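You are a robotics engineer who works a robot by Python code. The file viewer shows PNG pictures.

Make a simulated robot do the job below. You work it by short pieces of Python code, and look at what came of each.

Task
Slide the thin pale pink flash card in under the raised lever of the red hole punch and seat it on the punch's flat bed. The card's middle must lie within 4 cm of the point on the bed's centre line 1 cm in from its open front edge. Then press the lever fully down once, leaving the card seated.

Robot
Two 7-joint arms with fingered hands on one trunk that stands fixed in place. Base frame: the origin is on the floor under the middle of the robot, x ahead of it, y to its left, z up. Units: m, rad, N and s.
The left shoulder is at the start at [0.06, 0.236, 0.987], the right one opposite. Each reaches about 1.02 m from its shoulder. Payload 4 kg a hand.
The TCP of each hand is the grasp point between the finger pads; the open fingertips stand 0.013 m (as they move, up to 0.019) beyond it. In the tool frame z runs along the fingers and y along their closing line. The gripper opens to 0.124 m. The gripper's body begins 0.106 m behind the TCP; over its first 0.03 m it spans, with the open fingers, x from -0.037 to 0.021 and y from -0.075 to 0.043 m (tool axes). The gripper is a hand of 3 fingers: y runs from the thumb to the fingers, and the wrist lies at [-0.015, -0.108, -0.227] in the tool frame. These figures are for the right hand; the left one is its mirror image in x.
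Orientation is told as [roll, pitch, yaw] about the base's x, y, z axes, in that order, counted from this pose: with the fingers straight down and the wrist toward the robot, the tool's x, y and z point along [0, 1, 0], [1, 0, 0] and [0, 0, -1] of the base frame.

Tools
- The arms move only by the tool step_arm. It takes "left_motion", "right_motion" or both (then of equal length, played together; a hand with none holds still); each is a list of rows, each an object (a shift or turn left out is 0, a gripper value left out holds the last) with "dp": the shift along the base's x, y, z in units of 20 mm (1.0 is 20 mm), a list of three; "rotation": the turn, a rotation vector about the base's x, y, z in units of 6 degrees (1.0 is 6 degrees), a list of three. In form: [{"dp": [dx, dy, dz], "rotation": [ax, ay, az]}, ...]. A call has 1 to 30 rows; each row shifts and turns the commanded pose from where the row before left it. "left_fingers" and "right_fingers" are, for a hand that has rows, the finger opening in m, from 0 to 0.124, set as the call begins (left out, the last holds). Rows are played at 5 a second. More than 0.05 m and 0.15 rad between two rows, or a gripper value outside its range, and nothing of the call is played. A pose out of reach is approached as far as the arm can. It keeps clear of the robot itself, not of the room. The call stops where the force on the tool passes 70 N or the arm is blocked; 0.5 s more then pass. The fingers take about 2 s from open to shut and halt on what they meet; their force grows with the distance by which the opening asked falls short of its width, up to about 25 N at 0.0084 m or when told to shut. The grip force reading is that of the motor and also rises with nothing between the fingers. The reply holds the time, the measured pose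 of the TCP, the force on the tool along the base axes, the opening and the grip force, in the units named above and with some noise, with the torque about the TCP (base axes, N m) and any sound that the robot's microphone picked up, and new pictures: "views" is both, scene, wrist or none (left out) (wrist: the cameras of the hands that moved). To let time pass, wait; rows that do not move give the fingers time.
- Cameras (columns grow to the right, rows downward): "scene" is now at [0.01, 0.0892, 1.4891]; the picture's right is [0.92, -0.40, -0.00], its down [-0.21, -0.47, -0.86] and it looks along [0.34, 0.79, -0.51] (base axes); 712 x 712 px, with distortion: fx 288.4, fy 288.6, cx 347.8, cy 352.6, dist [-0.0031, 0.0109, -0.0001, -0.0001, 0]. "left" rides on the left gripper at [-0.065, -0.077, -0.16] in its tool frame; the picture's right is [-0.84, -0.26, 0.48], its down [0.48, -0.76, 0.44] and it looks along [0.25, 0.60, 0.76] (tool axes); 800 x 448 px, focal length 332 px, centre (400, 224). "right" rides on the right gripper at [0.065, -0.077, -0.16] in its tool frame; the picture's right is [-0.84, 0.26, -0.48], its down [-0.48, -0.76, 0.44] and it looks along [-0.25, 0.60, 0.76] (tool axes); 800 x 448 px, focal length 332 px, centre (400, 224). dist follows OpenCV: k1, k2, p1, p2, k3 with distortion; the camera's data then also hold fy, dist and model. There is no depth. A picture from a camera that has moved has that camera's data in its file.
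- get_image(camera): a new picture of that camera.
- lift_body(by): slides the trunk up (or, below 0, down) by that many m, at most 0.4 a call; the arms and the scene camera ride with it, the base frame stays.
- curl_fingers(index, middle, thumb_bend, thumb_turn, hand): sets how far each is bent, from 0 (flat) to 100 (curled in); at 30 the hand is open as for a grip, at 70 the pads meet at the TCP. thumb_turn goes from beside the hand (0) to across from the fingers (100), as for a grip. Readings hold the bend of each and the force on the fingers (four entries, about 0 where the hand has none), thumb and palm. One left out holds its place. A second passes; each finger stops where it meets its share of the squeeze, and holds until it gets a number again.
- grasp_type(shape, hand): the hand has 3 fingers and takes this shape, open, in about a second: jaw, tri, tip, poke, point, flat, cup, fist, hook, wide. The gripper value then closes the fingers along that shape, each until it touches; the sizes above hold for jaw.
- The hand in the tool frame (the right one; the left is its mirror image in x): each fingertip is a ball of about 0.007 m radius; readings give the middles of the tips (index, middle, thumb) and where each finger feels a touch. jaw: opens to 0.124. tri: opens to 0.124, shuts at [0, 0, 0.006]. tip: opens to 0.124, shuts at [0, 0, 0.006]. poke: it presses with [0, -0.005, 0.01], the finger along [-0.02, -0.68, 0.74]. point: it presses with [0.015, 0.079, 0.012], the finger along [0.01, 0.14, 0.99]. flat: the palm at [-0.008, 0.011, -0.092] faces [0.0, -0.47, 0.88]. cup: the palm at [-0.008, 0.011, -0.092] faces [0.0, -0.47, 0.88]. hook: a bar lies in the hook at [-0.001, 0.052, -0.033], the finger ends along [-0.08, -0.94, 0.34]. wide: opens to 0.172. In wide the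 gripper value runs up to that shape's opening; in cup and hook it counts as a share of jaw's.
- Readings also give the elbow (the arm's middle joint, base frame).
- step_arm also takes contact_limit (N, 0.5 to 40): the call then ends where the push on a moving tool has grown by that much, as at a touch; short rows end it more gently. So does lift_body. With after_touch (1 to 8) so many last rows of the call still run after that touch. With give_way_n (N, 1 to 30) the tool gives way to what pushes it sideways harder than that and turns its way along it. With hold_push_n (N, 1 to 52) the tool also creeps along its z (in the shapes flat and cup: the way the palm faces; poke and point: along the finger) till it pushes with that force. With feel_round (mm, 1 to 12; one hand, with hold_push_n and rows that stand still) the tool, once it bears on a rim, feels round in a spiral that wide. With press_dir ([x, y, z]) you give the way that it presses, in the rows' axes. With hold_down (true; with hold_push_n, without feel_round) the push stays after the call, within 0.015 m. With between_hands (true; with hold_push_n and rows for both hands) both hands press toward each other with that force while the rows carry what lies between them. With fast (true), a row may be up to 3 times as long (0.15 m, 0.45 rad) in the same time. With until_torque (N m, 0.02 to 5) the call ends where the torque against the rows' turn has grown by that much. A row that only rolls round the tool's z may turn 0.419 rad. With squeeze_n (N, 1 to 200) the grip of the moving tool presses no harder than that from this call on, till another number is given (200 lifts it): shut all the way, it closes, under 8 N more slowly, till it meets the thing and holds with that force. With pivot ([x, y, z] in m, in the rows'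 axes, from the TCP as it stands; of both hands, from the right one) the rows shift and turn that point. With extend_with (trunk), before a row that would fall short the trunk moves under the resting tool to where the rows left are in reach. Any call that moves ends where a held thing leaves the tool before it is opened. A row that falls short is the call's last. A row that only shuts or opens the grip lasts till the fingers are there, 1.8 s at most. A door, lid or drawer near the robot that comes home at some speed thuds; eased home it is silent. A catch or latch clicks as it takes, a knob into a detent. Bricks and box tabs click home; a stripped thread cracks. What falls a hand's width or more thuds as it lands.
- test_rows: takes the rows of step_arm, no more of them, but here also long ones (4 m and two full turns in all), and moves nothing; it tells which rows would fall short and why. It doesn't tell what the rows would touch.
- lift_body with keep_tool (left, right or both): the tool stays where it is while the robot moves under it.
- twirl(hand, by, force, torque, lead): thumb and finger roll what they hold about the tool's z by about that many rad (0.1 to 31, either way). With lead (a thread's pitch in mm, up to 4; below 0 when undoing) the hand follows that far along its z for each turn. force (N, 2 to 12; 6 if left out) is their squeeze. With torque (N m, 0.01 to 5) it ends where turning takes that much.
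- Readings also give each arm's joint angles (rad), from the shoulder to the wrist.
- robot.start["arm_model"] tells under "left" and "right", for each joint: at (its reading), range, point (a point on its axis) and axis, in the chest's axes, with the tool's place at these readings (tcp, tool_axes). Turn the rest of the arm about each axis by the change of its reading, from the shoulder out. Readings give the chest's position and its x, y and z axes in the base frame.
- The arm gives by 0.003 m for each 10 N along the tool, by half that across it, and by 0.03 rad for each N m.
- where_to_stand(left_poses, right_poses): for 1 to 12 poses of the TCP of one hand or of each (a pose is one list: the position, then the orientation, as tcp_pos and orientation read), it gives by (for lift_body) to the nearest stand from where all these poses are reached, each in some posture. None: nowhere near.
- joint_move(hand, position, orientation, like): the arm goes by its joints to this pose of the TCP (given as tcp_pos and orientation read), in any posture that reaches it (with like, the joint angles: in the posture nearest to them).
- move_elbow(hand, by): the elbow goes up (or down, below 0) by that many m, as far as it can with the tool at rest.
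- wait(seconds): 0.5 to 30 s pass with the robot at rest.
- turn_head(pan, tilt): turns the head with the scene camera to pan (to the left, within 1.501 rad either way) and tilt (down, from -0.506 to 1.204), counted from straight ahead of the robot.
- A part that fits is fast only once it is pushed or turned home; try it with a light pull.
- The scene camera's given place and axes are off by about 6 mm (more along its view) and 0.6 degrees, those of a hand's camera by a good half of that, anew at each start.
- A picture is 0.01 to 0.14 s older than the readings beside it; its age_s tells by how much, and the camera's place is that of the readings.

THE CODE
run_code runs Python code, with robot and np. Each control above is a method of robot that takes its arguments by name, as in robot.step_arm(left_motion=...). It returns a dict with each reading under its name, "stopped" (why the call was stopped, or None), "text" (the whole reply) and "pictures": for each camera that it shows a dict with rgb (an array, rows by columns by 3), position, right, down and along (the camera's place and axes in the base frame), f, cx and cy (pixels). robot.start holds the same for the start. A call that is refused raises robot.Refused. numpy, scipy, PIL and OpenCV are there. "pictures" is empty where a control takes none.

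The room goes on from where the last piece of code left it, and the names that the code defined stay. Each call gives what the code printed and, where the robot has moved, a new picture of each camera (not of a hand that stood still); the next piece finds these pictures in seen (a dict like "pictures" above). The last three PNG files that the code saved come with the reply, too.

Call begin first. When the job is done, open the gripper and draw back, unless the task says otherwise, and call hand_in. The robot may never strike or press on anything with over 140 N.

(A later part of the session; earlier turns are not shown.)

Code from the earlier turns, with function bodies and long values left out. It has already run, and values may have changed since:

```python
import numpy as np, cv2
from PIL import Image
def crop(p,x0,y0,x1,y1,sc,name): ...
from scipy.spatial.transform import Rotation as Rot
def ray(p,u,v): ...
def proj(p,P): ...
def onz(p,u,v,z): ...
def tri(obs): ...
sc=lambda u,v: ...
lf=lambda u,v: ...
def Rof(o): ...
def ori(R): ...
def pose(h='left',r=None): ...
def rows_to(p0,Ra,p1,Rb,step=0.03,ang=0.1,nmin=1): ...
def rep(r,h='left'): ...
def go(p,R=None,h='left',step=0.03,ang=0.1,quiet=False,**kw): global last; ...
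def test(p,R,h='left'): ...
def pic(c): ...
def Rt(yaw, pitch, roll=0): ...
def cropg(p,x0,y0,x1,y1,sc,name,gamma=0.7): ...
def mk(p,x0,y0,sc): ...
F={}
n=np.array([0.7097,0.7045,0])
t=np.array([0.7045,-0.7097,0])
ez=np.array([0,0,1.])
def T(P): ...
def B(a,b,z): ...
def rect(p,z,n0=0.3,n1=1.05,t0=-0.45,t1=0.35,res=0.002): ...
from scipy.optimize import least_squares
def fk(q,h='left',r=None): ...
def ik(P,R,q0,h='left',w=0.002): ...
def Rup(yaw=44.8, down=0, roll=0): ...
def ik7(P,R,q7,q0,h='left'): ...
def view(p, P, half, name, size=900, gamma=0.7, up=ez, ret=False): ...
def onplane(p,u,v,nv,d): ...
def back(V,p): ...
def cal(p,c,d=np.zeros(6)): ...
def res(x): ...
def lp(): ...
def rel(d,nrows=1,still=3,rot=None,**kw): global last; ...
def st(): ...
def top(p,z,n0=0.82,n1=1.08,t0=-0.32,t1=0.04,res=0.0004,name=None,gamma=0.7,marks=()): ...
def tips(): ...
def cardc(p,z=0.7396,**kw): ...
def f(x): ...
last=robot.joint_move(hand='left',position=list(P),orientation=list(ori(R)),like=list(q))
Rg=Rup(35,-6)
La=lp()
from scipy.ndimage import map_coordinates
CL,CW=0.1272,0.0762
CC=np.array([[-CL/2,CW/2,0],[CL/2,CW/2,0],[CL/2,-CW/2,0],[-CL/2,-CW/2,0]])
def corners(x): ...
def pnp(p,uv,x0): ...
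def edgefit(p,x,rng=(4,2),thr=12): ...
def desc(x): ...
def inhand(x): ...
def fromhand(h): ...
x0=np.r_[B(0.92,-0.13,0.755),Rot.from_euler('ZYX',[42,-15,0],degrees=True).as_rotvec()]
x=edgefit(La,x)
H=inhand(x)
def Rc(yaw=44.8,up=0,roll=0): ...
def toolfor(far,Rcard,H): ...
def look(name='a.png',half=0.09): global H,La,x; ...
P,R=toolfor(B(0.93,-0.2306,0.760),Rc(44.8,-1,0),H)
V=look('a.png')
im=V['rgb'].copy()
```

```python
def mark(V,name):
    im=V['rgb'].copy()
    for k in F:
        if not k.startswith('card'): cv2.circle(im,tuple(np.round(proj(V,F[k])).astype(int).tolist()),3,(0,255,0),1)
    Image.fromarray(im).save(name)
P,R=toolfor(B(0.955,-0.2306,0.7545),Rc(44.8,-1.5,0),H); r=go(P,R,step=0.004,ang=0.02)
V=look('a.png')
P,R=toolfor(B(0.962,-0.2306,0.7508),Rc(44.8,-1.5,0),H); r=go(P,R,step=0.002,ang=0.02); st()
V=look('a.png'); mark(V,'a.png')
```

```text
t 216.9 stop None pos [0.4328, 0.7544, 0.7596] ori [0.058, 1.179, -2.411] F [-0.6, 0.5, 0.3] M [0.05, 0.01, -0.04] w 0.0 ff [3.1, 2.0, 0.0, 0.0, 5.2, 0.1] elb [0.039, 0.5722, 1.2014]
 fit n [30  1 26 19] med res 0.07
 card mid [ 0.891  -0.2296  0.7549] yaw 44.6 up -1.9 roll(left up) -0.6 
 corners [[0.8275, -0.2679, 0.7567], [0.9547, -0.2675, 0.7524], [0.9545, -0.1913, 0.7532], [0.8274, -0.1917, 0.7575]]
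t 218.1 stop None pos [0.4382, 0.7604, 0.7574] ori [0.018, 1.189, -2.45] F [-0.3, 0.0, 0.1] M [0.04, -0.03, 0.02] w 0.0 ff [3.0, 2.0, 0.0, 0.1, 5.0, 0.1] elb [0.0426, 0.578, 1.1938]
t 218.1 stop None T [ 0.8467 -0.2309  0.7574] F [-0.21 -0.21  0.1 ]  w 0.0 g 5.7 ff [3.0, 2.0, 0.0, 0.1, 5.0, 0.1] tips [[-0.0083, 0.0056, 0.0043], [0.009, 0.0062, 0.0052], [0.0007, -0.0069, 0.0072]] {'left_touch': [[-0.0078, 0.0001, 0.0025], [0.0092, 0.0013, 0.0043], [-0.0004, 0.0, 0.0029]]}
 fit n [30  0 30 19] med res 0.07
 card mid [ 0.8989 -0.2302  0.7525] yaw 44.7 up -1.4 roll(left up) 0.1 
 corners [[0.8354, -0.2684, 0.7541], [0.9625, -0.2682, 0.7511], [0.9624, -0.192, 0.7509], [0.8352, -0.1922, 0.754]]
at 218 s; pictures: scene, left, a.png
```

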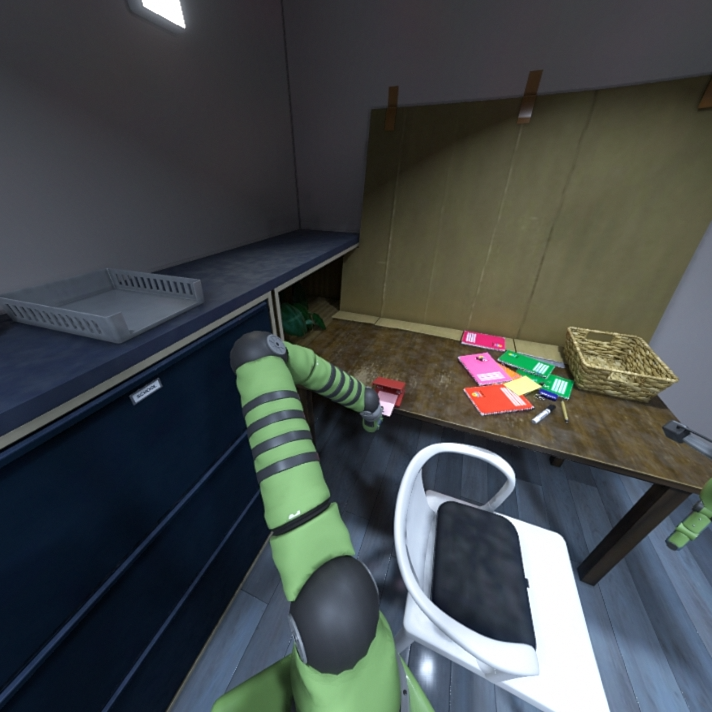

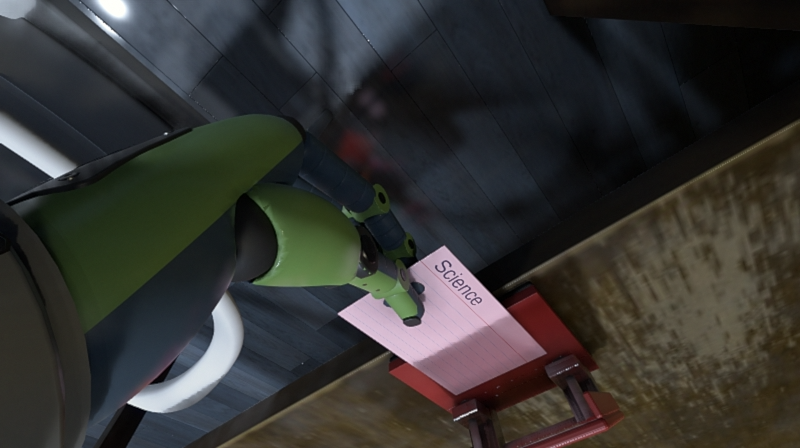

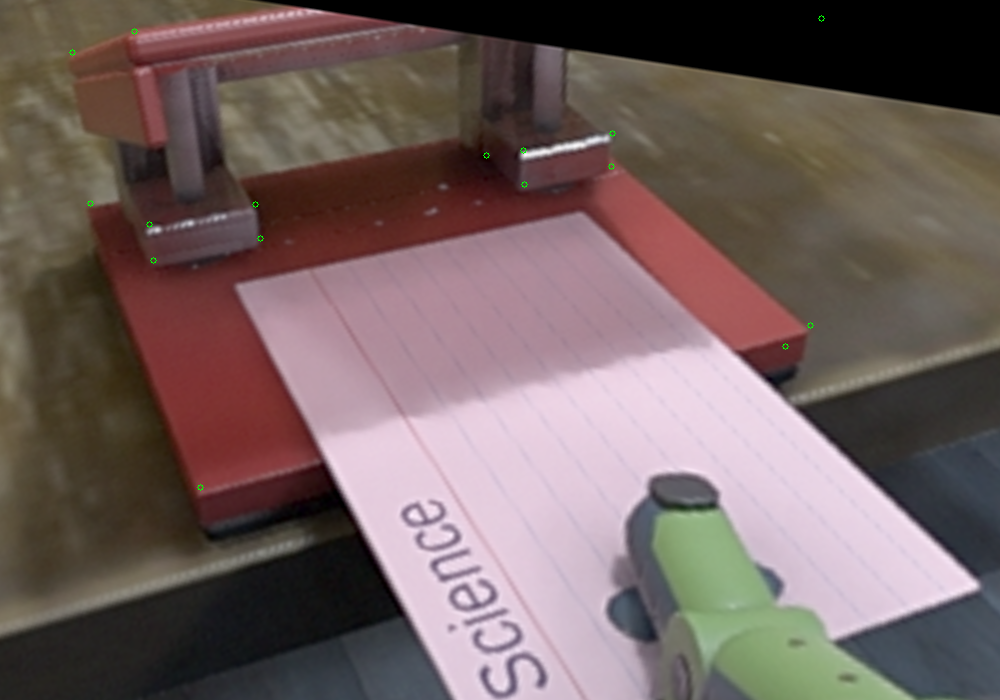

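```python
import inspect
def edgefit(p,x,rng=(4,2),thr=12,vmin=55):
    g=p['rgb'].astype(float)[...,1:].mean(2)
    for R_ in rng:
        C=corners(x);uv=np.array([proj(p,c) for c in C]);cen=uv.mean(0);pts=[]
        for i in range(4):
            a,b=uv[i],uv[(i+1)%4];d=(b-a)/np.linalg.norm(b-a);nn=np.array([d[1],-d[0]])
            if nn@(a-cen)<0: nn=-nn
            for s_ in np.linspace(0.05,0.95,30):
                q=a+(b-a)*s_;ss=np.arange(-R_-1,R_+1.01,0.25);Q=q+ss[:,None]*nn
                if Q.min()<1 or Q[:,0].max()>g.shape[1]-2 or Q[:,1].max()>g.shape[0]-2: continue
                v=map_coordinates(g,[Q[:,1],Q[:,0]],order=1);gr=v[:-4]-v[4:];k=gr.argmax()
                if gr[k]>thr and v[max(k-2,0)]>(vmin if i!=3 else 110):
                    w=np.clip(gr-0.5*gr[k],0,None);w[np.abs(np.arange(len(gr))-k)>5]=0
                    pts.append((i,q+nn*(w@ss[2:-2])/w.sum()))
        I=np.array([a for a,_ in pts]);Pp=np.array([b for _,b in pts])
        def f(x):
            uv=np.array([proj(p,c) for c in corners(x)]);a=uv[I];d=uv[(I+1)%4]-a;d/=np.linalg.norm(d,axis=1)[:,None]
            return (Pp-a)[:,0]*d[:,1]-(Pp-a)[:,1]*d[:,0]
        o=least_squares(f,x,loss='cauchy',f_scale=0.4,x_scale=[.001]*3+[.02]*3);x=o.x
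    print(' fit n',np.bincount(I,minlength=4),'med res',np.median(np.abs(o.fun)).round(2))
    return x
rel(-0.0008*ez,still=1)
V=look('a.png')
rel(0.017*n,nrows=12,still=2,contact_limit=2.5)
V=look('a.png'); mark(V,'a.png')
```

```text
t 218.9 stop None T [ 0.847  -0.2314  0.756 ] F [0.  0.  0.5]  w 0.0 g 5.9 ff [3.1, 2.3, 0.1, 0.0, 5.2, 0.1] tips [[-0.0083, 0.0056, 0.0043], [0.0096, 0.0046, 0.0049], [0.0007, -0.0069, 0.0072]] {'left_touch': [[-0.0082, 0.0012, 0.003], [0.0095, 0.001, 0.004], [-0.0002, -0.0004, 0.0043]]}
 fit n [30 30 30 19] med res 0.07
 card mid [ 0.8998 -0.2302  0.7535] yaw 44.7 up -1.2 roll(left up) 0.1 
 corners [[0.8363, -0.2684, 0.7549], [0.9635, -0.2681, 0.7523], [0.9633, -0.1919, 0.7521], [0.8361, -0.1922, 0.7548]]
t 221.9 stop None T [ 0.8633 -0.2307  0.7571] F [ 0.19 -0.19  0.26] mean w 0.0 g 6.1 ff [3.2, 2.4, 0.0, 0.1, 5.6, 0.1] tips [[-0.0083, 0.0056, 0.0043], [0.0096, 0.0046, 0.0049], [0.0007, -0.0069, 0.0072]] {'left_touch': [[-0.0084, 0.0009, 0.0024], [0.0089, 0.0007, 0.0028], [-0.0015, -0.0001, 0.0038]]}
 fit n [30 23 30 19] med res 0.08
 card mid [ 0.9157 -0.2296  0.7527] yaw 44.2 up -0.9 roll(left up) -0.8 
 corners [[0.8525, -0.2684, 0.7531], [0.9797, -0.267, 0.7512], [0.9789, -0.1908, 0.7523], [0.8517, -0.1922, 0.7542]]
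at 222 s; pictures: scene, left, a.png
```

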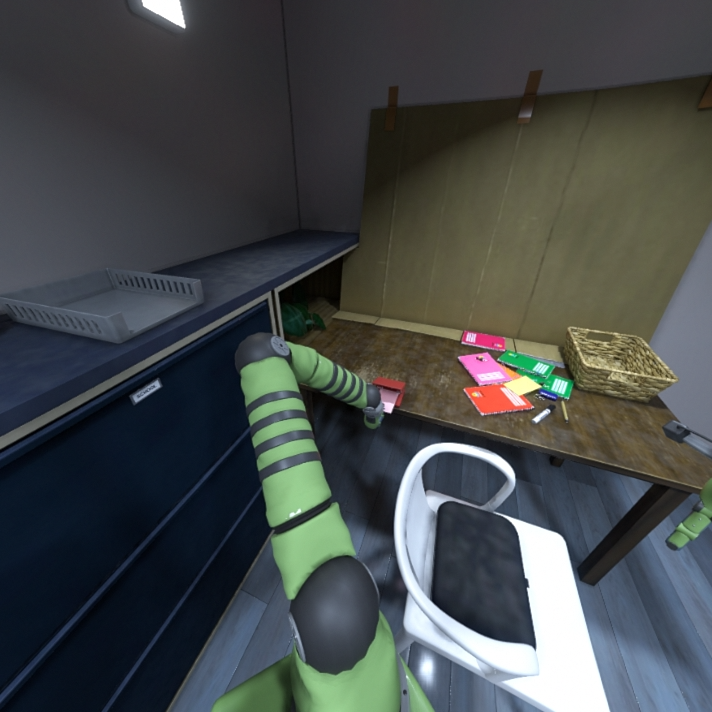

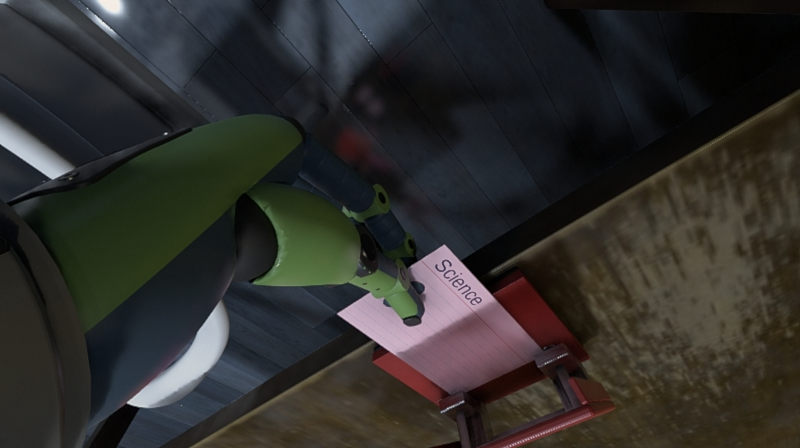

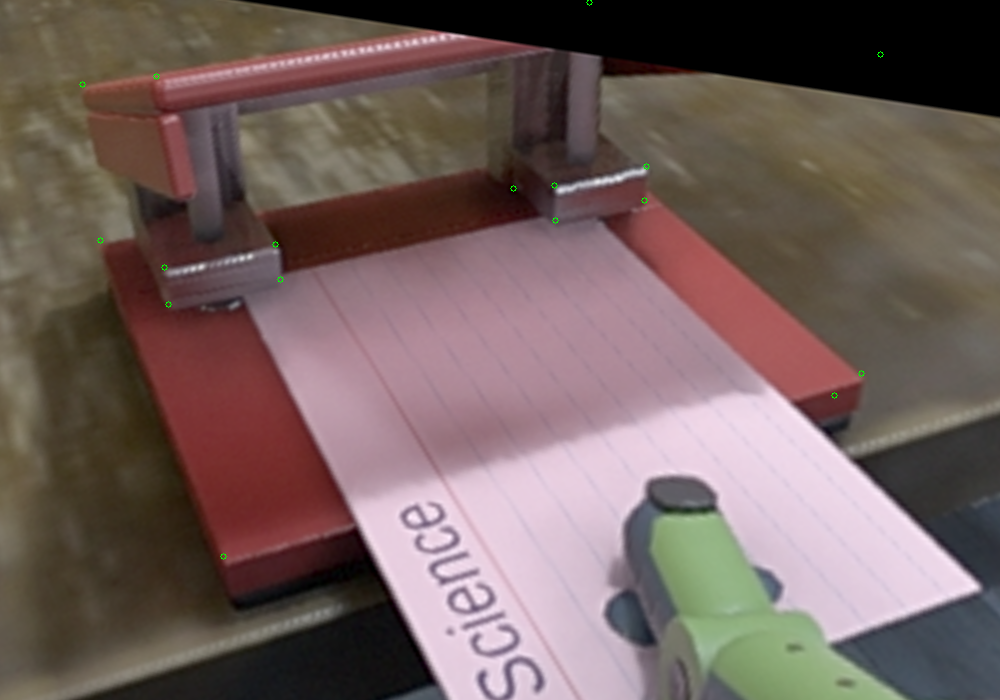

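```python
rel(0.013*n-0.0015*ez-0.0008*t,nrows=12,still=2,contact_limit=2.5); print(tips())
V=look('a.png'); mark(V,'a.png')
```

```text
t 224.9 stop None T [ 0.8775 -0.2326  0.7544] F [ 0.2  -0.03 -0.18] mean w 0.0 g 6.2 ff [3.3, 2.4, 0.0, 0.1, 5.9, 0.0] tips [[-0.0072, 0.0053, 0.0054], [0.0096, 0.0046, 0.0049], [0.0007, -0.0069, 0.0072]] {'left_touch': [[-0.0073, 0.0009, 0.0028], [0.0082, 0.0005, 0.0029], [0.0, 0.0002, 0.0039]]}
[[ 0.8813 -0.2394  0.7474]
 [ 0.8793 -0.2227  0.7484]
 [ 0.8866 -0.231   0.7581]]
 fit n [28  4 28 19] med res 0.08
 card mid [ 0.9295 -0.2294  0.751 ] yaw 43.7 up -0.8 roll(left up) -1.0 
 corners [[0.8666, -0.2687, 0.7512], [0.9938, -0.2663, 0.7495], [0.9924, -0.1901, 0.7508], [0.8652, -0.1925, 0.7525]]
at 225 s; pictures: scene, left, a.png
```

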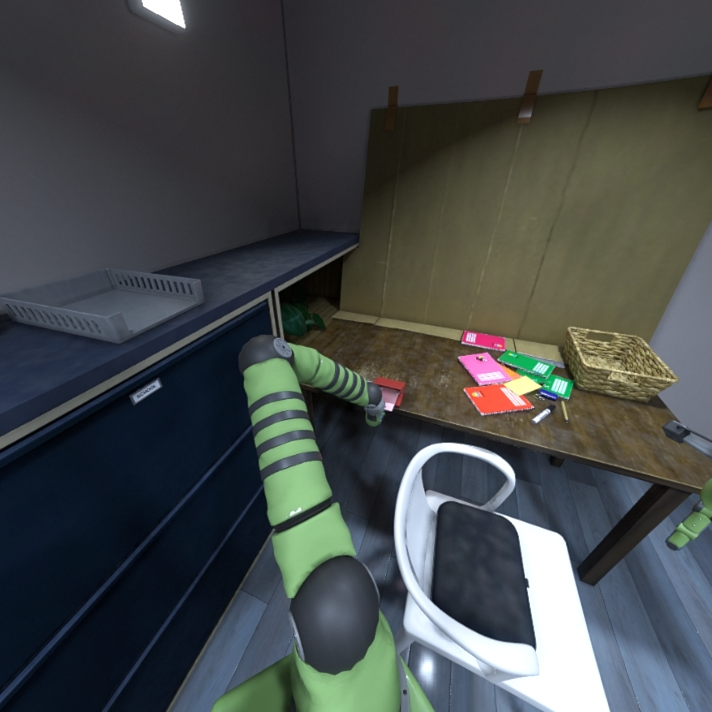

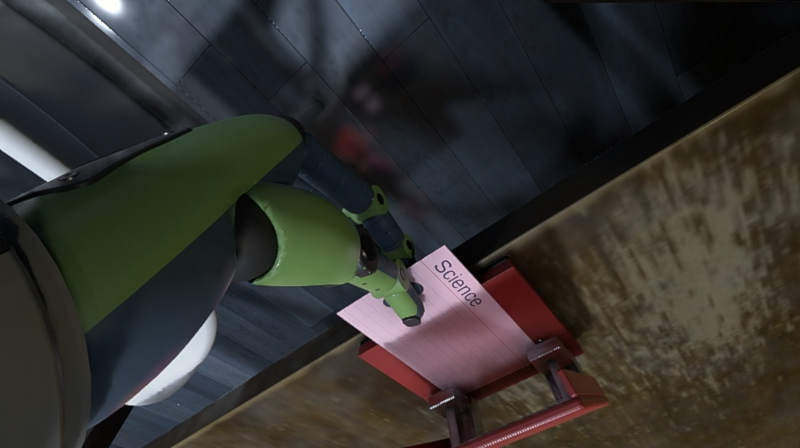

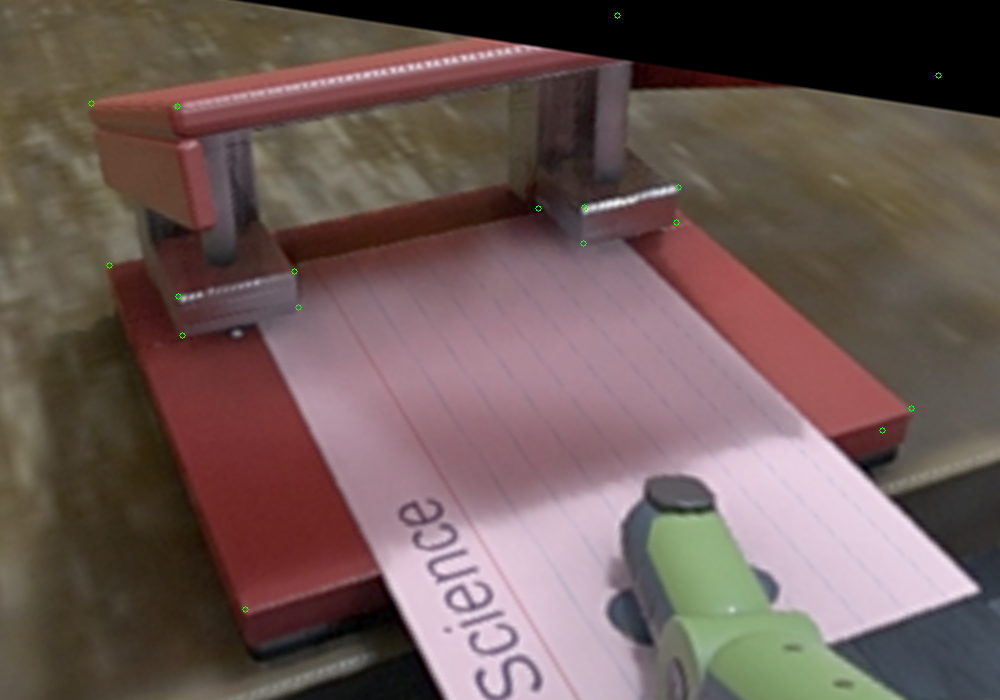

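```python
xs=x.copy()
rel([0,0,0],still=6,left_fingers=0.012); print(tips())
rel([0,0,0],still=5,left_fingers=0.028); print(tips())
La=lp(); x=edgefit(La,xs,rng=(6,3,2)); desc(x)
rel(-0.06*n,nrows=12,still=1,contact_limit=4); print(tips())
La=lp(); x=edgefit(La,x,rng=(6,3,2)); desc(x)
V=view(La,B(0.94,-0.23,0.76),0.10,None,1000); mark(V,'a.png')
```

```text
t 227.3 stop None T [ 0.8774 -0.2325  0.7544] F [ 0.28  0.08 -0.08] mean w 0.0107 g 0.0 ff [0.0, 0.1, 0.1, 0.0, 0.1, 0.0] tips [[-0.0067, 0.0132, 0.006], [0.0089, 0.0126, 0.0045], [-0.0004, -0.0127, 0.0067]] {}
[[ 0.8788 -0.239   0.7399]
 [ 0.876  -0.2237  0.7411]
 [ 0.8884 -0.2318  0.7637]]
t 229.1 stop None T [ 0.8774 -0.2325  0.7544] F [ 0.07  0.04 -0.02] mean w 0.0278 g 0.0 ff [0.0, 0.0, 0.0, 0.0, 0.0, 0.1] tips [[-0.0075, 0.021, 0.005], [0.009, 0.0208, 0.0055], [0.0001, -0.0219, 0.008]] {}
[[ 0.8751 -0.2402  0.733 ]
 [ 0.8738 -0.2237  0.7331]
 [ 0.8929 -0.2309  0.7717]]
 fit n [28  4 28 12] med res 0.08
 card mid [ 0.9296 -0.2295  0.7503] yaw 43.9 up -0.4 roll(left up) -0.5 
 corners [[0.8666, -0.2686, 0.7505], [0.9938, -0.2665, 0.7495], [0.9926, -0.1903, 0.7502], [0.8654, -0.1924, 0.7512]]
t 232.1 stop None T [ 0.8198 -0.2311  0.7563] F [-0.14  1.13 -0.1 ]  w 0.0278 g 0.0 ff [0.1, 0.0, 0.0, 0.0, 0.0, 0.1] tips [[-0.0075, 0.021, 0.005], [0.009, 0.0208, 0.0055], [0.0001, -0.0219, 0.008]] {}
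[[ 0.8174 -0.2387  0.7349]
 [ 0.8161 -0.2222  0.735 ]
 [ 0.8352 -0.2294  0.7736]]
 fit n [27  4 28 24] med res 0.13
 card mid [ 0.93   -0.2308  0.7525] yaw 44.4 up 0.7 roll(left up) 0.3 
 corners [[0.8666, -0.2693, 0.7519], [0.9938, -0.2685, 0.7535], [0.9933, -0.1923, 0.7532], [0.8661, -0.1931, 0.7516]]
at 232 s; pictures: scene, left, a.png
```

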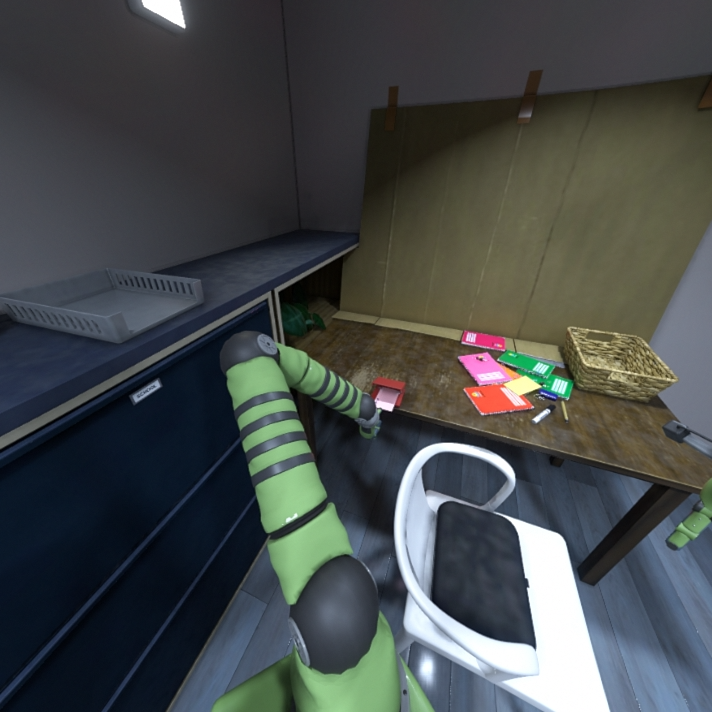

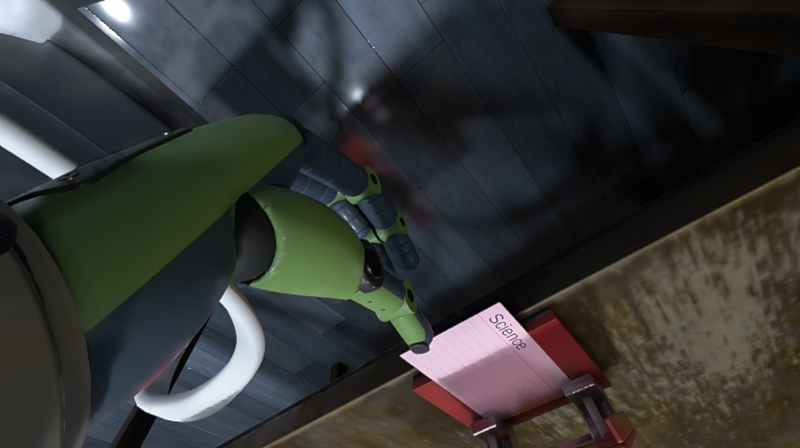

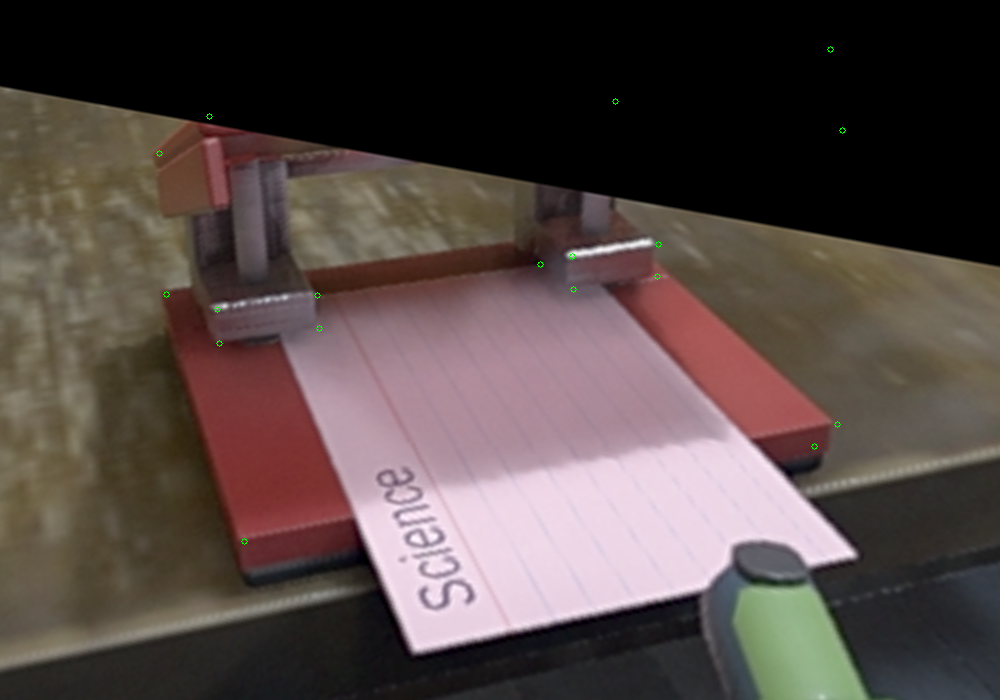

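```python
r=go(B(0.78,-0.231,0.77),None,step=0.01)
r=go(B(0.77,-0.225,0.98),Rup(40,10))
P=B(0.90,-0.2306,0.98);R=Rt(44.8,-5)
q,e=ik(P,R,np.array([0.9,0.3,-0.1,1.5,0.35,0.4,-0.7]));print(q,e,T(fk(q)[2][3]))
last=robot.joint_move(hand='left',position=list(P),orientation=list(ori(R)),like=list(q)); rep(last); print(last['left_joint angles'])
rel([0,0,0],still=6,left_fingers=0.0,squeeze_n=20)
Rl=Rt(44.8,-5)
r=go(B(0.932,-0.2306,0.86),Rl); print(tips())
La=lp(); V=view(La,B(0.95,-0.23,0.78),0.12,None,1000); mark(V,'a.png')
```

```text
t 233.6 stop None pos [0.3877, 0.7123, 0.7695] ori [0.019, 1.188, -2.448] F [0.3, -0.1, 0.8] M [0.0, -0.01, -0.02] w 0.0278 ff [0.0, 0.0, 0.0, 0.0, 0.0, 0.0] elb [0.005, 0.5558, 1.2219]
t 235.9 stop None pos [0.3897, 0.7019, 0.9802] ori [0.034, 1.392, -2.415] F [-0.8, -0.1, -0.8] M [0.0, 0.0, -0.02] w 0.0278 ff [0.0, 0.0, 0.0, 0.0, 0.0, 0.0] elb [-0.0381, 0.416, 1.3279]
[ 0.6235  0.3136 -0.3274  1.3172 -0.0172  0.6939 -0.1764] 4.1278543697203694e-05 [ 0.4511 -0.1982  1.2965]
t 239.2 stop None pos [0.4761, 0.7986, 0.9801] ori [0.0, 0.091, 0.778] F [0.4, 0.0, -0.3] M [-0.02, 0.03, 0.0] w 0.0278 ff [0.0, 0.1, 0.0, 0.0, 0.0, 0.1] elb [0.1799, 0.4541, 1.297]
[0.602, 0.311, -0.358, 1.319, 0.003, 0.698, -0.195]
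t 242.3 stop None T [ 0.9006 -0.2311  0.98  ] F [ 0.01  0.02 -0.05] mean w 0.0 g 19.7 ff [0.0, 0.0, 0.0, 0.0, 0.1, 0.1] tips [[-0.0077, 0.0009, 0.0047], [0.0098, 0.003, 0.0051], [0.001, -0.003, 0.0062]] {}
t 244.0 stop None pos [0.4996, 0.822, 0.8598] ori [0.003, 0.085, 0.786] F [0.0, -0.1, 0.4] M [0.0, 0.01, -0.02] w 0.0 ff [0.0, 0.0, 0.0, 0.0, 0.0, 0.1] elb [0.2238, 0.4945, 1.2483]
[[ 0.9365 -0.2234  0.8548]
 [ 0.9371 -0.2401  0.8552]
 [ 0.9301 -0.2324  0.8539]]
at 244 s; pictures: scene, left, a.png
```

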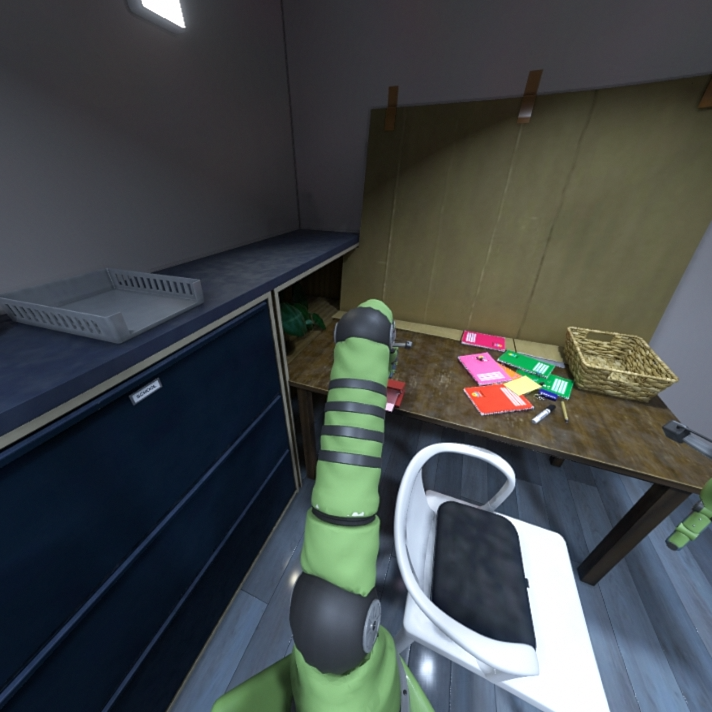

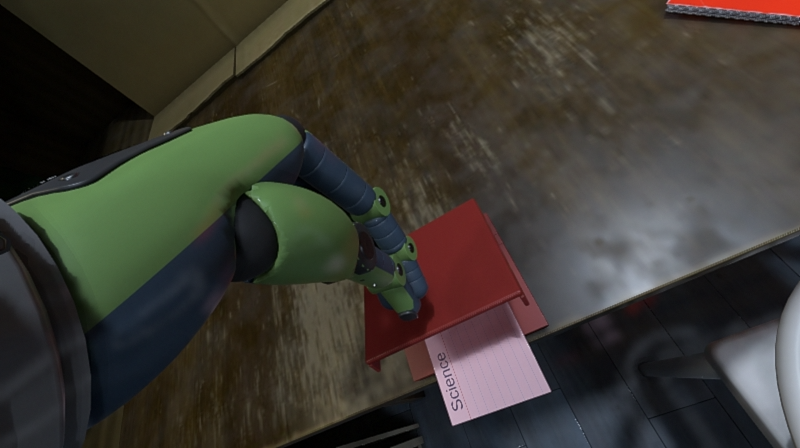

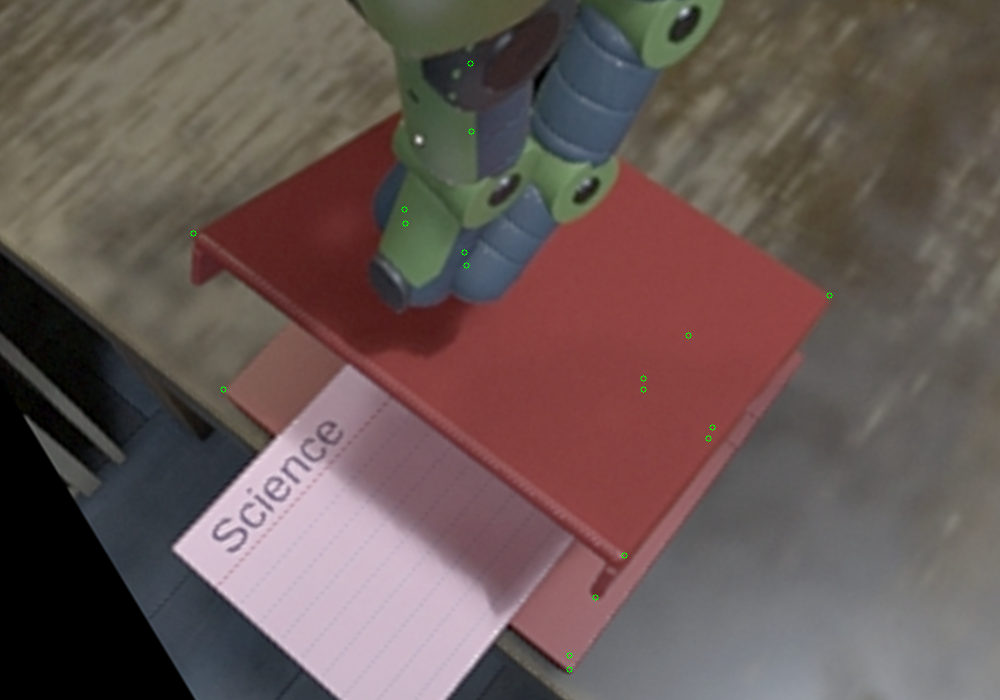

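```python
r=go(B(0.934,-0.2306,0.836),Rl,step=0.006); print(tips())
log=[]
def press(dz,dn=0.0):
    rel(-dz*ez+dn*n,nrows=2,still=2)
    Fm=T(np.array(last['left_mean force'])); log.append((pose()[0][2],Fm[2]))
    extra=[l for l in last['text'].split('\n') if 'sound' in l.lower() or 'click' in l.lower() or 'heard' in l.lower()]
    if extra: print(extra)
    return Fm
for i in range(7):
    Fm=press(0.004)
    if Fm[2]>20 or abs(Fm[0])>6 or last['stopped']: break
La=lp(); V=view(La,B(0.95,-0.23,0.78),0.12,None,1000); mark(V,'a.png')
```

```text
t 247.4 stop None pos [0.4992, 0.8203, 0.8374] ori [-0.005, 0.086, 0.779] F [0.0, -0.3, -0.3] M [-0.03, 0.0, 0.02] w 0.0 ff [0.0, 0.0, 0.0, 0.0, 0.0, 0.0] elb [0.2224, 0.5003, 1.2391]
[[ 0.9349 -0.2224  0.8325]
 [ 0.9346 -0.2407  0.8328]
 [ 0.9288 -0.2314  0.8315]]
t 248.3 stop None T [ 0.932  -0.2289  0.8335] F [0.42 0.23 1.69] mean w 0.0 g 19.7 ff [0.0, 0.0, 0.0, 0.0, 0.0, 0.0] tips [[-0.008, 0.0032, 0.0047], [0.0102, 0.0028, 0.0043], [0.0009, -0.0029, 0.0062]] {}
t 249.2 stop None T [ 0.932  -0.2296  0.8306] F [-0.28  0.17  3.97] mean w 0.0 g 20.1 ff [0.0, 0.0, 0.1, 0.1, 0.1, 0.0] tips [[-0.0082, 0.0026, 0.0054], [0.0102, 0.0028, 0.0043], [0.0009, -0.0029, 0.0062]] {}
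t 250.6 stop None T [ 0.9335 -0.2291  0.8258] F [ 0.52 -0.27  5.  ] mean w 0.0 g 20.5 ff [0.0, 0.0, 0.0, 0.1, 0.1, 0.0] tips [[-0.0079, 0.0021, 0.0043], [0.0088, 0.0037, 0.0051], [0.0009, -0.0029, 0.0062]] {}
t 252.1 stop None T [ 0.9322 -0.2298  0.8223] F [-0.18  0.25  6.12] mean w 0.0 g 19.9 ff [0.1, 0.1, 0.0, 0.1, 0.1, 0.0] tips [[-0.0078, 0.0025, 0.0051], [0.0088, 0.0037, 0.0051], [0.0007, -0.0027, 0.0072]] {}
t 253.6 stop None T [ 0.9339 -0.2299  0.8218] F [-0.56  0.38  7.14] mean w 0.0 g 19.6 ff [0.0, 0.1, 0.0, 0.0, 0.1, 0.1] tips [[-0.008, 0.003, 0.0044], [0.0088, 0.0037, 0.0051], [0.0013, -0.0042, 0.0076]] {}
t 255.1 stop None T [ 0.9325 -0.2308  0.8166] F [-0.79  0.47  8.3 ] mean w 0.0 g 20.2 ff [0.0, 0.0, 0.0, 0.0, 0.0, 0.0] tips [[-0.008, 0.003, 0.0044], [0.0082, 0.003, 0.005], [0.0009, -0.0034, 0.0061]] {}
t 256.0 stop None T [ 0.9323 -0.2304  0.8132] F [-1.65  0.32 10.06] mean w 0.0 g 19.9 ff [0.0, 0.0, 0.0, 0.0, 0.1, 0.0] tips [[-0.008, 0.003, 0.0044], [0.0082, 0.003, 0.005], [0.0006, -0.0037, 0.006]] {}
at 256 s; pictures: scene, left, a.png
```

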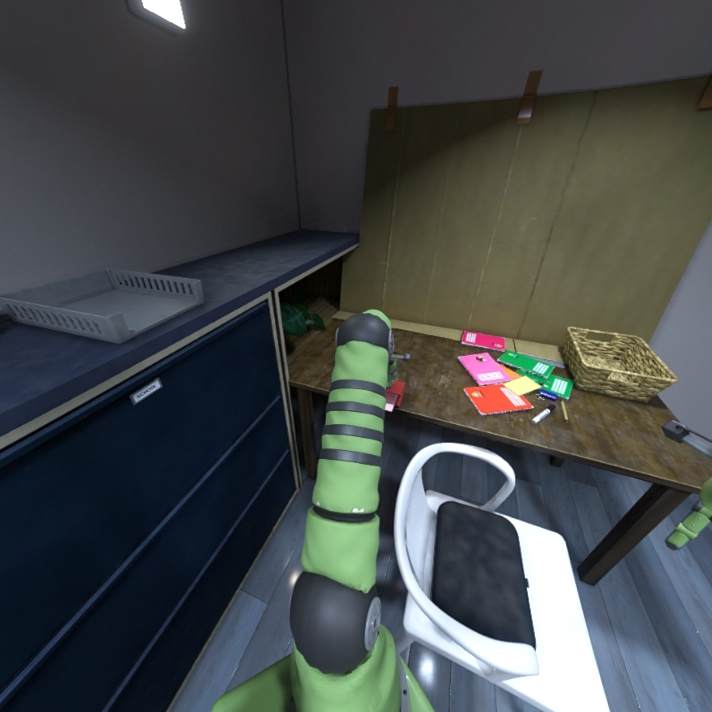

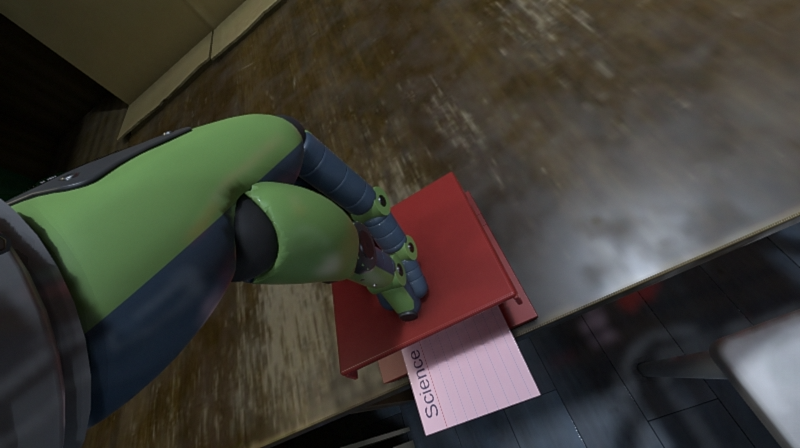

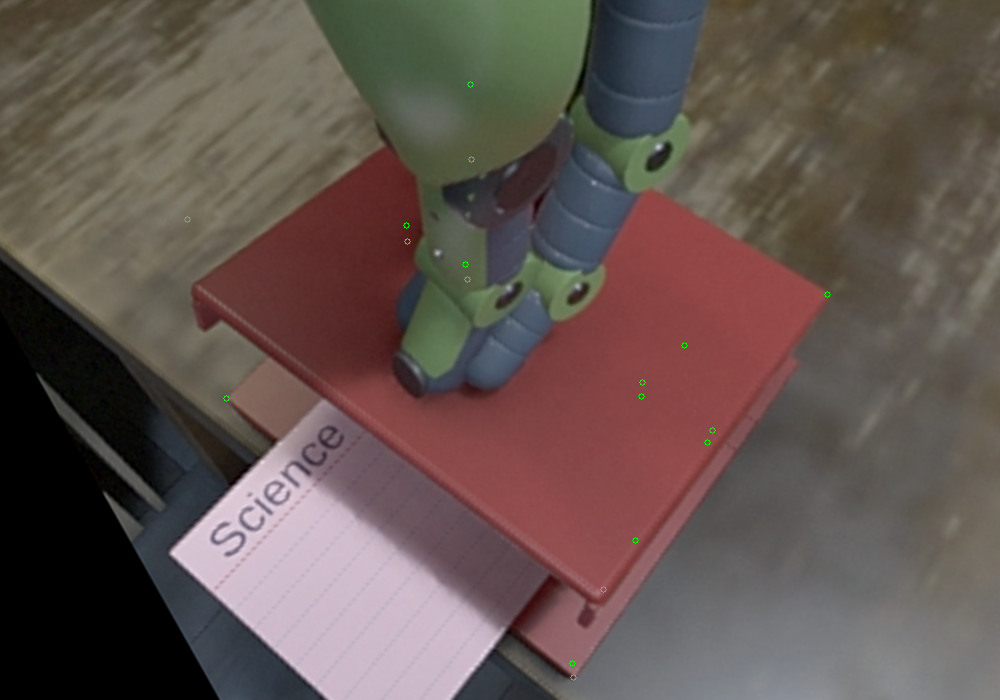

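```python
for i in range(12):
    Fm=press(0.003,dn=-0.0004 if T(np.array(last['left_mean force']))[0]<-2 else 0)
    if Fm[2]>26 or abs(Fm[0])>7 or last['stopped']: break
print(np.array(log))
La=lp(); V=view(La,B(0.95,-0.23,0.78),0.12,None,1000); mark(V,'a.png')
```

```text
t 257.4 stop None T [ 0.9339 -0.2295  0.811 ] F [-1.76 -0.21 11.9 ] mean w 0.0 g 20.1 ff [0.0, 0.0, 0.0, 0.0, 0.0, 0.0] tips [[-0.0079, 0.0008, 0.0038], [0.0082, 0.003, 0.005], [0.0006, -0.0037, 0.006]] {}
t 258.9 stop None T [ 0.9333 -0.2296  0.8096] F [-2.36  0.42 15.27] mean w 0.0 g 19.9 ff [0.0, 0.1, 0.0, 0.1, 0.0, 0.0] tips [[-0.0079, 0.0008, 0.0038], [0.0082, 0.003, 0.005], [0.0019, -0.0046, 0.0066]] {}
t 260.1 stop None T [ 0.9335 -0.2301  0.8083] F [ 0.04  0.01 17.63] mean w 0.0 g 20.4 ff [0.0, 0.1, 0.0, 0.0, 0.0, 0.1] tips [[-0.0079, 0.0008, 0.0038], [0.0102, 0.0032, 0.0052], [0.0018, -0.004, 0.0051]] {}
t 261.5 stop None T [ 0.9345 -0.2292  0.8074] F [-0.09 -0.9  21.13] mean w 0.0 g 19.7 ff [0.0, 0.1, 0.0, 0.0, 0.0, 0.0] tips [[-0.0079, 0.0008, 0.0038], [0.0093, 0.0029, 0.0044], [0.0018, -0.004, 0.0051]] {}
t 263.0 stop None T [ 0.9335 -0.2298  0.8073] F [-0.61 -0.73 24.54] mean w 0.0 g 20.2 ff [0.1, 0.1, 0.1, 0.1, 36.5, 0.0] tips [[-0.0079, 0.0008, 0.0038], [0.0093, 0.0029, 0.0044], [0.0018, -0.004, 0.0051]] {'left_touch': [None, None, [0.0007, -0.0031, 0.0069]]}
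t 264.4 stop None T [ 0.933  -0.229   0.8053] F [-1.14 -0.34 27.93] mean w 0.0 g 20.2 ff [0.0, 0.0, 0.1, 0.0, 0.1, 0.1] tips [[-0.0078, -0.0007, 0.0036], [0.0093, 0.0029, 0.0044], [0.0018, -0.004, 0.0051]] {}
[[ 0.8335  1.69  ]
 [ 0.8306  3.97  ]
 [ 0.8258  5.    ]
 [ 0.8223  6.12  ]
 [ 0.8218  7.14  ]
 [ 0.8166  8.3   ]
 [ 0.8132 10.06  ]
 [ 0.811  11.9   ]
 [ 0.8096 15.27  ]
 [ 0.8083 17.63  ]
 [ 0.8074 21.13  ]
 [ 0.8073 24.54  ]
 [ 0.8053 27.93  ]]
at 264 s; pictures: scene, left, a.png
```

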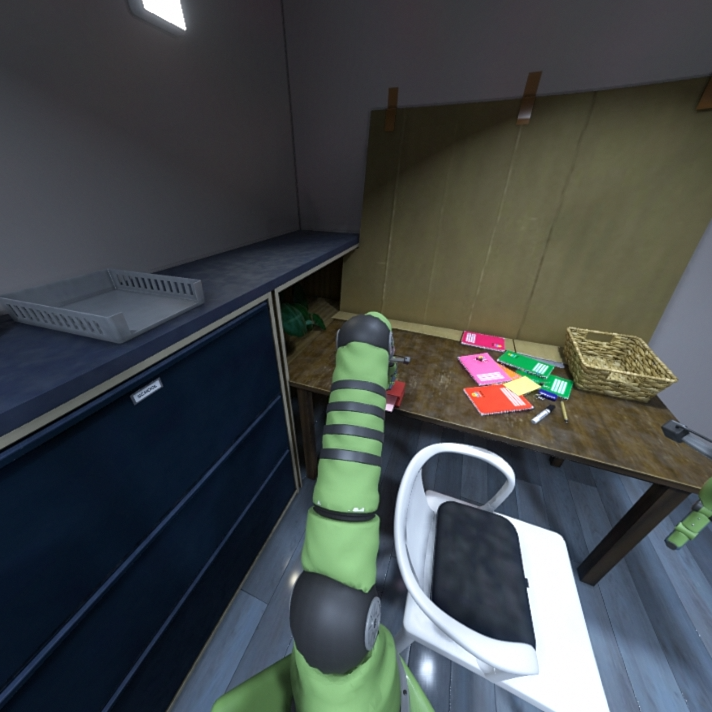

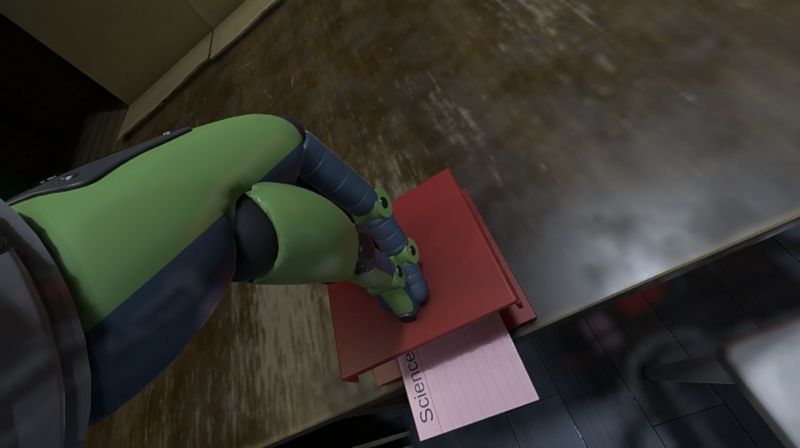

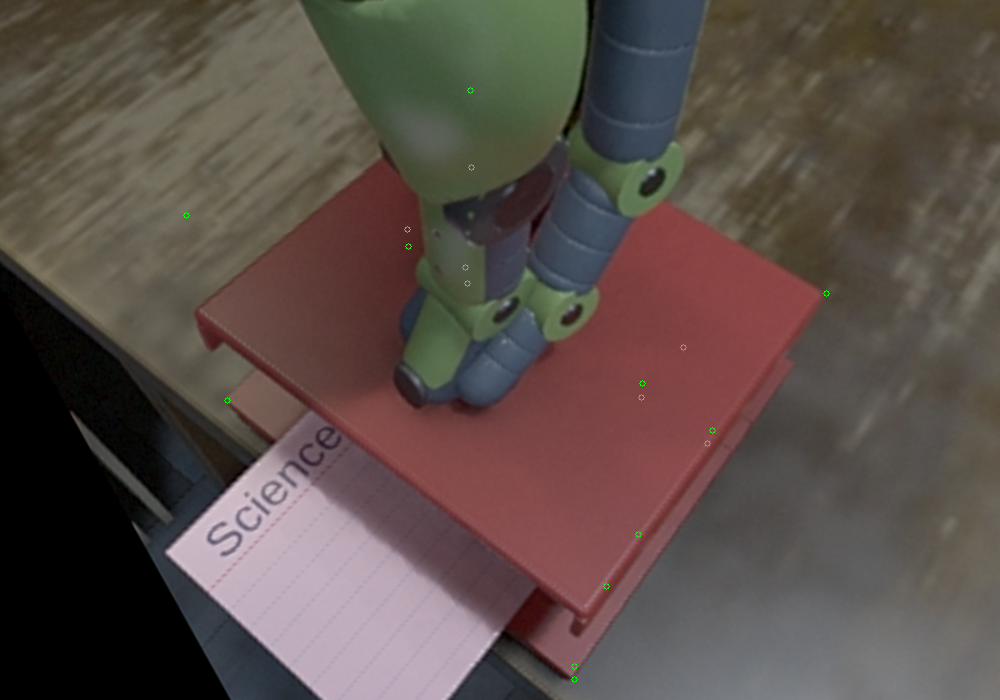

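```python
hinge=B(1.005,-0.2306,0.781)
def lever_pts(a):
    Rr=Rot.from_rotvec(t*a).as_matrix()
    return [hinge+Rr@(F[k]-hinge) for k in ('lever FL','lever FR','skirt R')]
print([T(p) for p in lever_pts(0.3)])
def lever_ang(V,uv):
    return np.degrees(least_squares(lambda a:np.concatenate([proj(V,p)-q for p,q in zip(lever_pts(a[0]),uv)]),[0.3]).x[0])
print('angle now',lever_ang(V,[(197,313),(587,612),(579,635)]))
Vs=[V]
for i in range(5):
    Fm=press(0.003)
    La=lp(); Vs.append(view(La,B(0.95,-0.23,0.78),0.12,None,1000))
    if Fm[2]>42 or abs(Fm[0])>8 or last['stopped']: break
print(np.array(log[-8:]))
mark(Vs[-1],'a.png')
Image.fromarray(np.vstack([np.hstack([v['rgb'][260:420,160:320] for v in Vs]),np.hstack([v['rgb'][540:700,500:660] for v in Vs])])).save('b.png')
```

```text
[array([ 0.9087, -0.2854,  0.7936]), array([ 0.9103, -0.1754,  0.7942]), array([ 0.9073, -0.1756,  0.78  ])]
angle now 17.45472475515193
t 265.4 stop None T [ 0.9342 -0.2299  0.8042] F [-3.93  0.13 31.86] mean w 0.0 g 20.1 ff [0.1, 0.1, 0.1, 0.1, 0.0, 0.1] tips [[-0.007, 0.0, 0.0032], [0.0086, 0.0021, 0.0039], [0.0018, -0.0044, 0.0062]] {}
t 266.8 stop None T [ 0.9347 -0.2289  0.8028] F [-4.49  1.13 33.85] mean w 0.0 g 20.1 ff [0.0, 0.1, 0.0, 0.0, 44.6, 0.0] tips [[-0.0077, -0.0012, 0.0032], [0.0086, 0.0021, 0.0039], [0.0018, -0.0044, 0.0062]] {'left_touch': [None, None, [0.0012, -0.0033, 0.0072]]}
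t 267.9 stop None T [ 0.9342 -0.2296  0.7987] F [-5.22  1.57 34.18] mean w 0.0 g 20.4 ff [0.1, 0.0, 0.0, 0.0, 43.3, 0.0] tips [[-0.0077, -0.0012, 0.0032], [0.0086, 0.0021, 0.0039], [0.0018, -0.0044, 0.0062]] {'left_touch': [None, None, [0.0011, -0.0027, 0.0071]]}
t 268.8 stop None T [ 0.934  -0.2304  0.797 ] F [-4.14  0.43 36.33] mean w 0.0 g 19.6 ff [0.0, 0.0, 0.1, 0.1, 44.9, 0.1] tips [[-0.0077, -0.0012, 0.0032], [0.0086, 0.0021, 0.0039], [0.0015, -0.0053, 0.0063]] {'left_touch': [None, None, [0.0011, -0.0029, 0.0065]]}
t 270.2 stop None T [ 0.9346 -0.2285  0.7965] F [-4.39  1.66 39.93] mean w 0.0 g 20.4 ff [0.0, 0.0, 0.0, 0.0, 47.7, 0.0] tips [[-0.0078, -0.0025, 0.0033], [0.0099, 0.0022, 0.0026], [0.0015, -0.0046, 0.0062]] {'left_touch': [None, None, [0.0011, -0.0028, 0.0088]]}
[[ 0.8074 21.13  ]
 [ 0.8073 24.54  ]
 [ 0.8053 27.93  ]
 [ 0.8042 31.86  ]
 [ 0.8028 33.85  ]
 [ 0.7987 34.18  ]
 [ 0.797  36.33  ]
 [ 0.7965 39.93  ]]
at 270 s; pictures: scene, left, a.png, b.png
```

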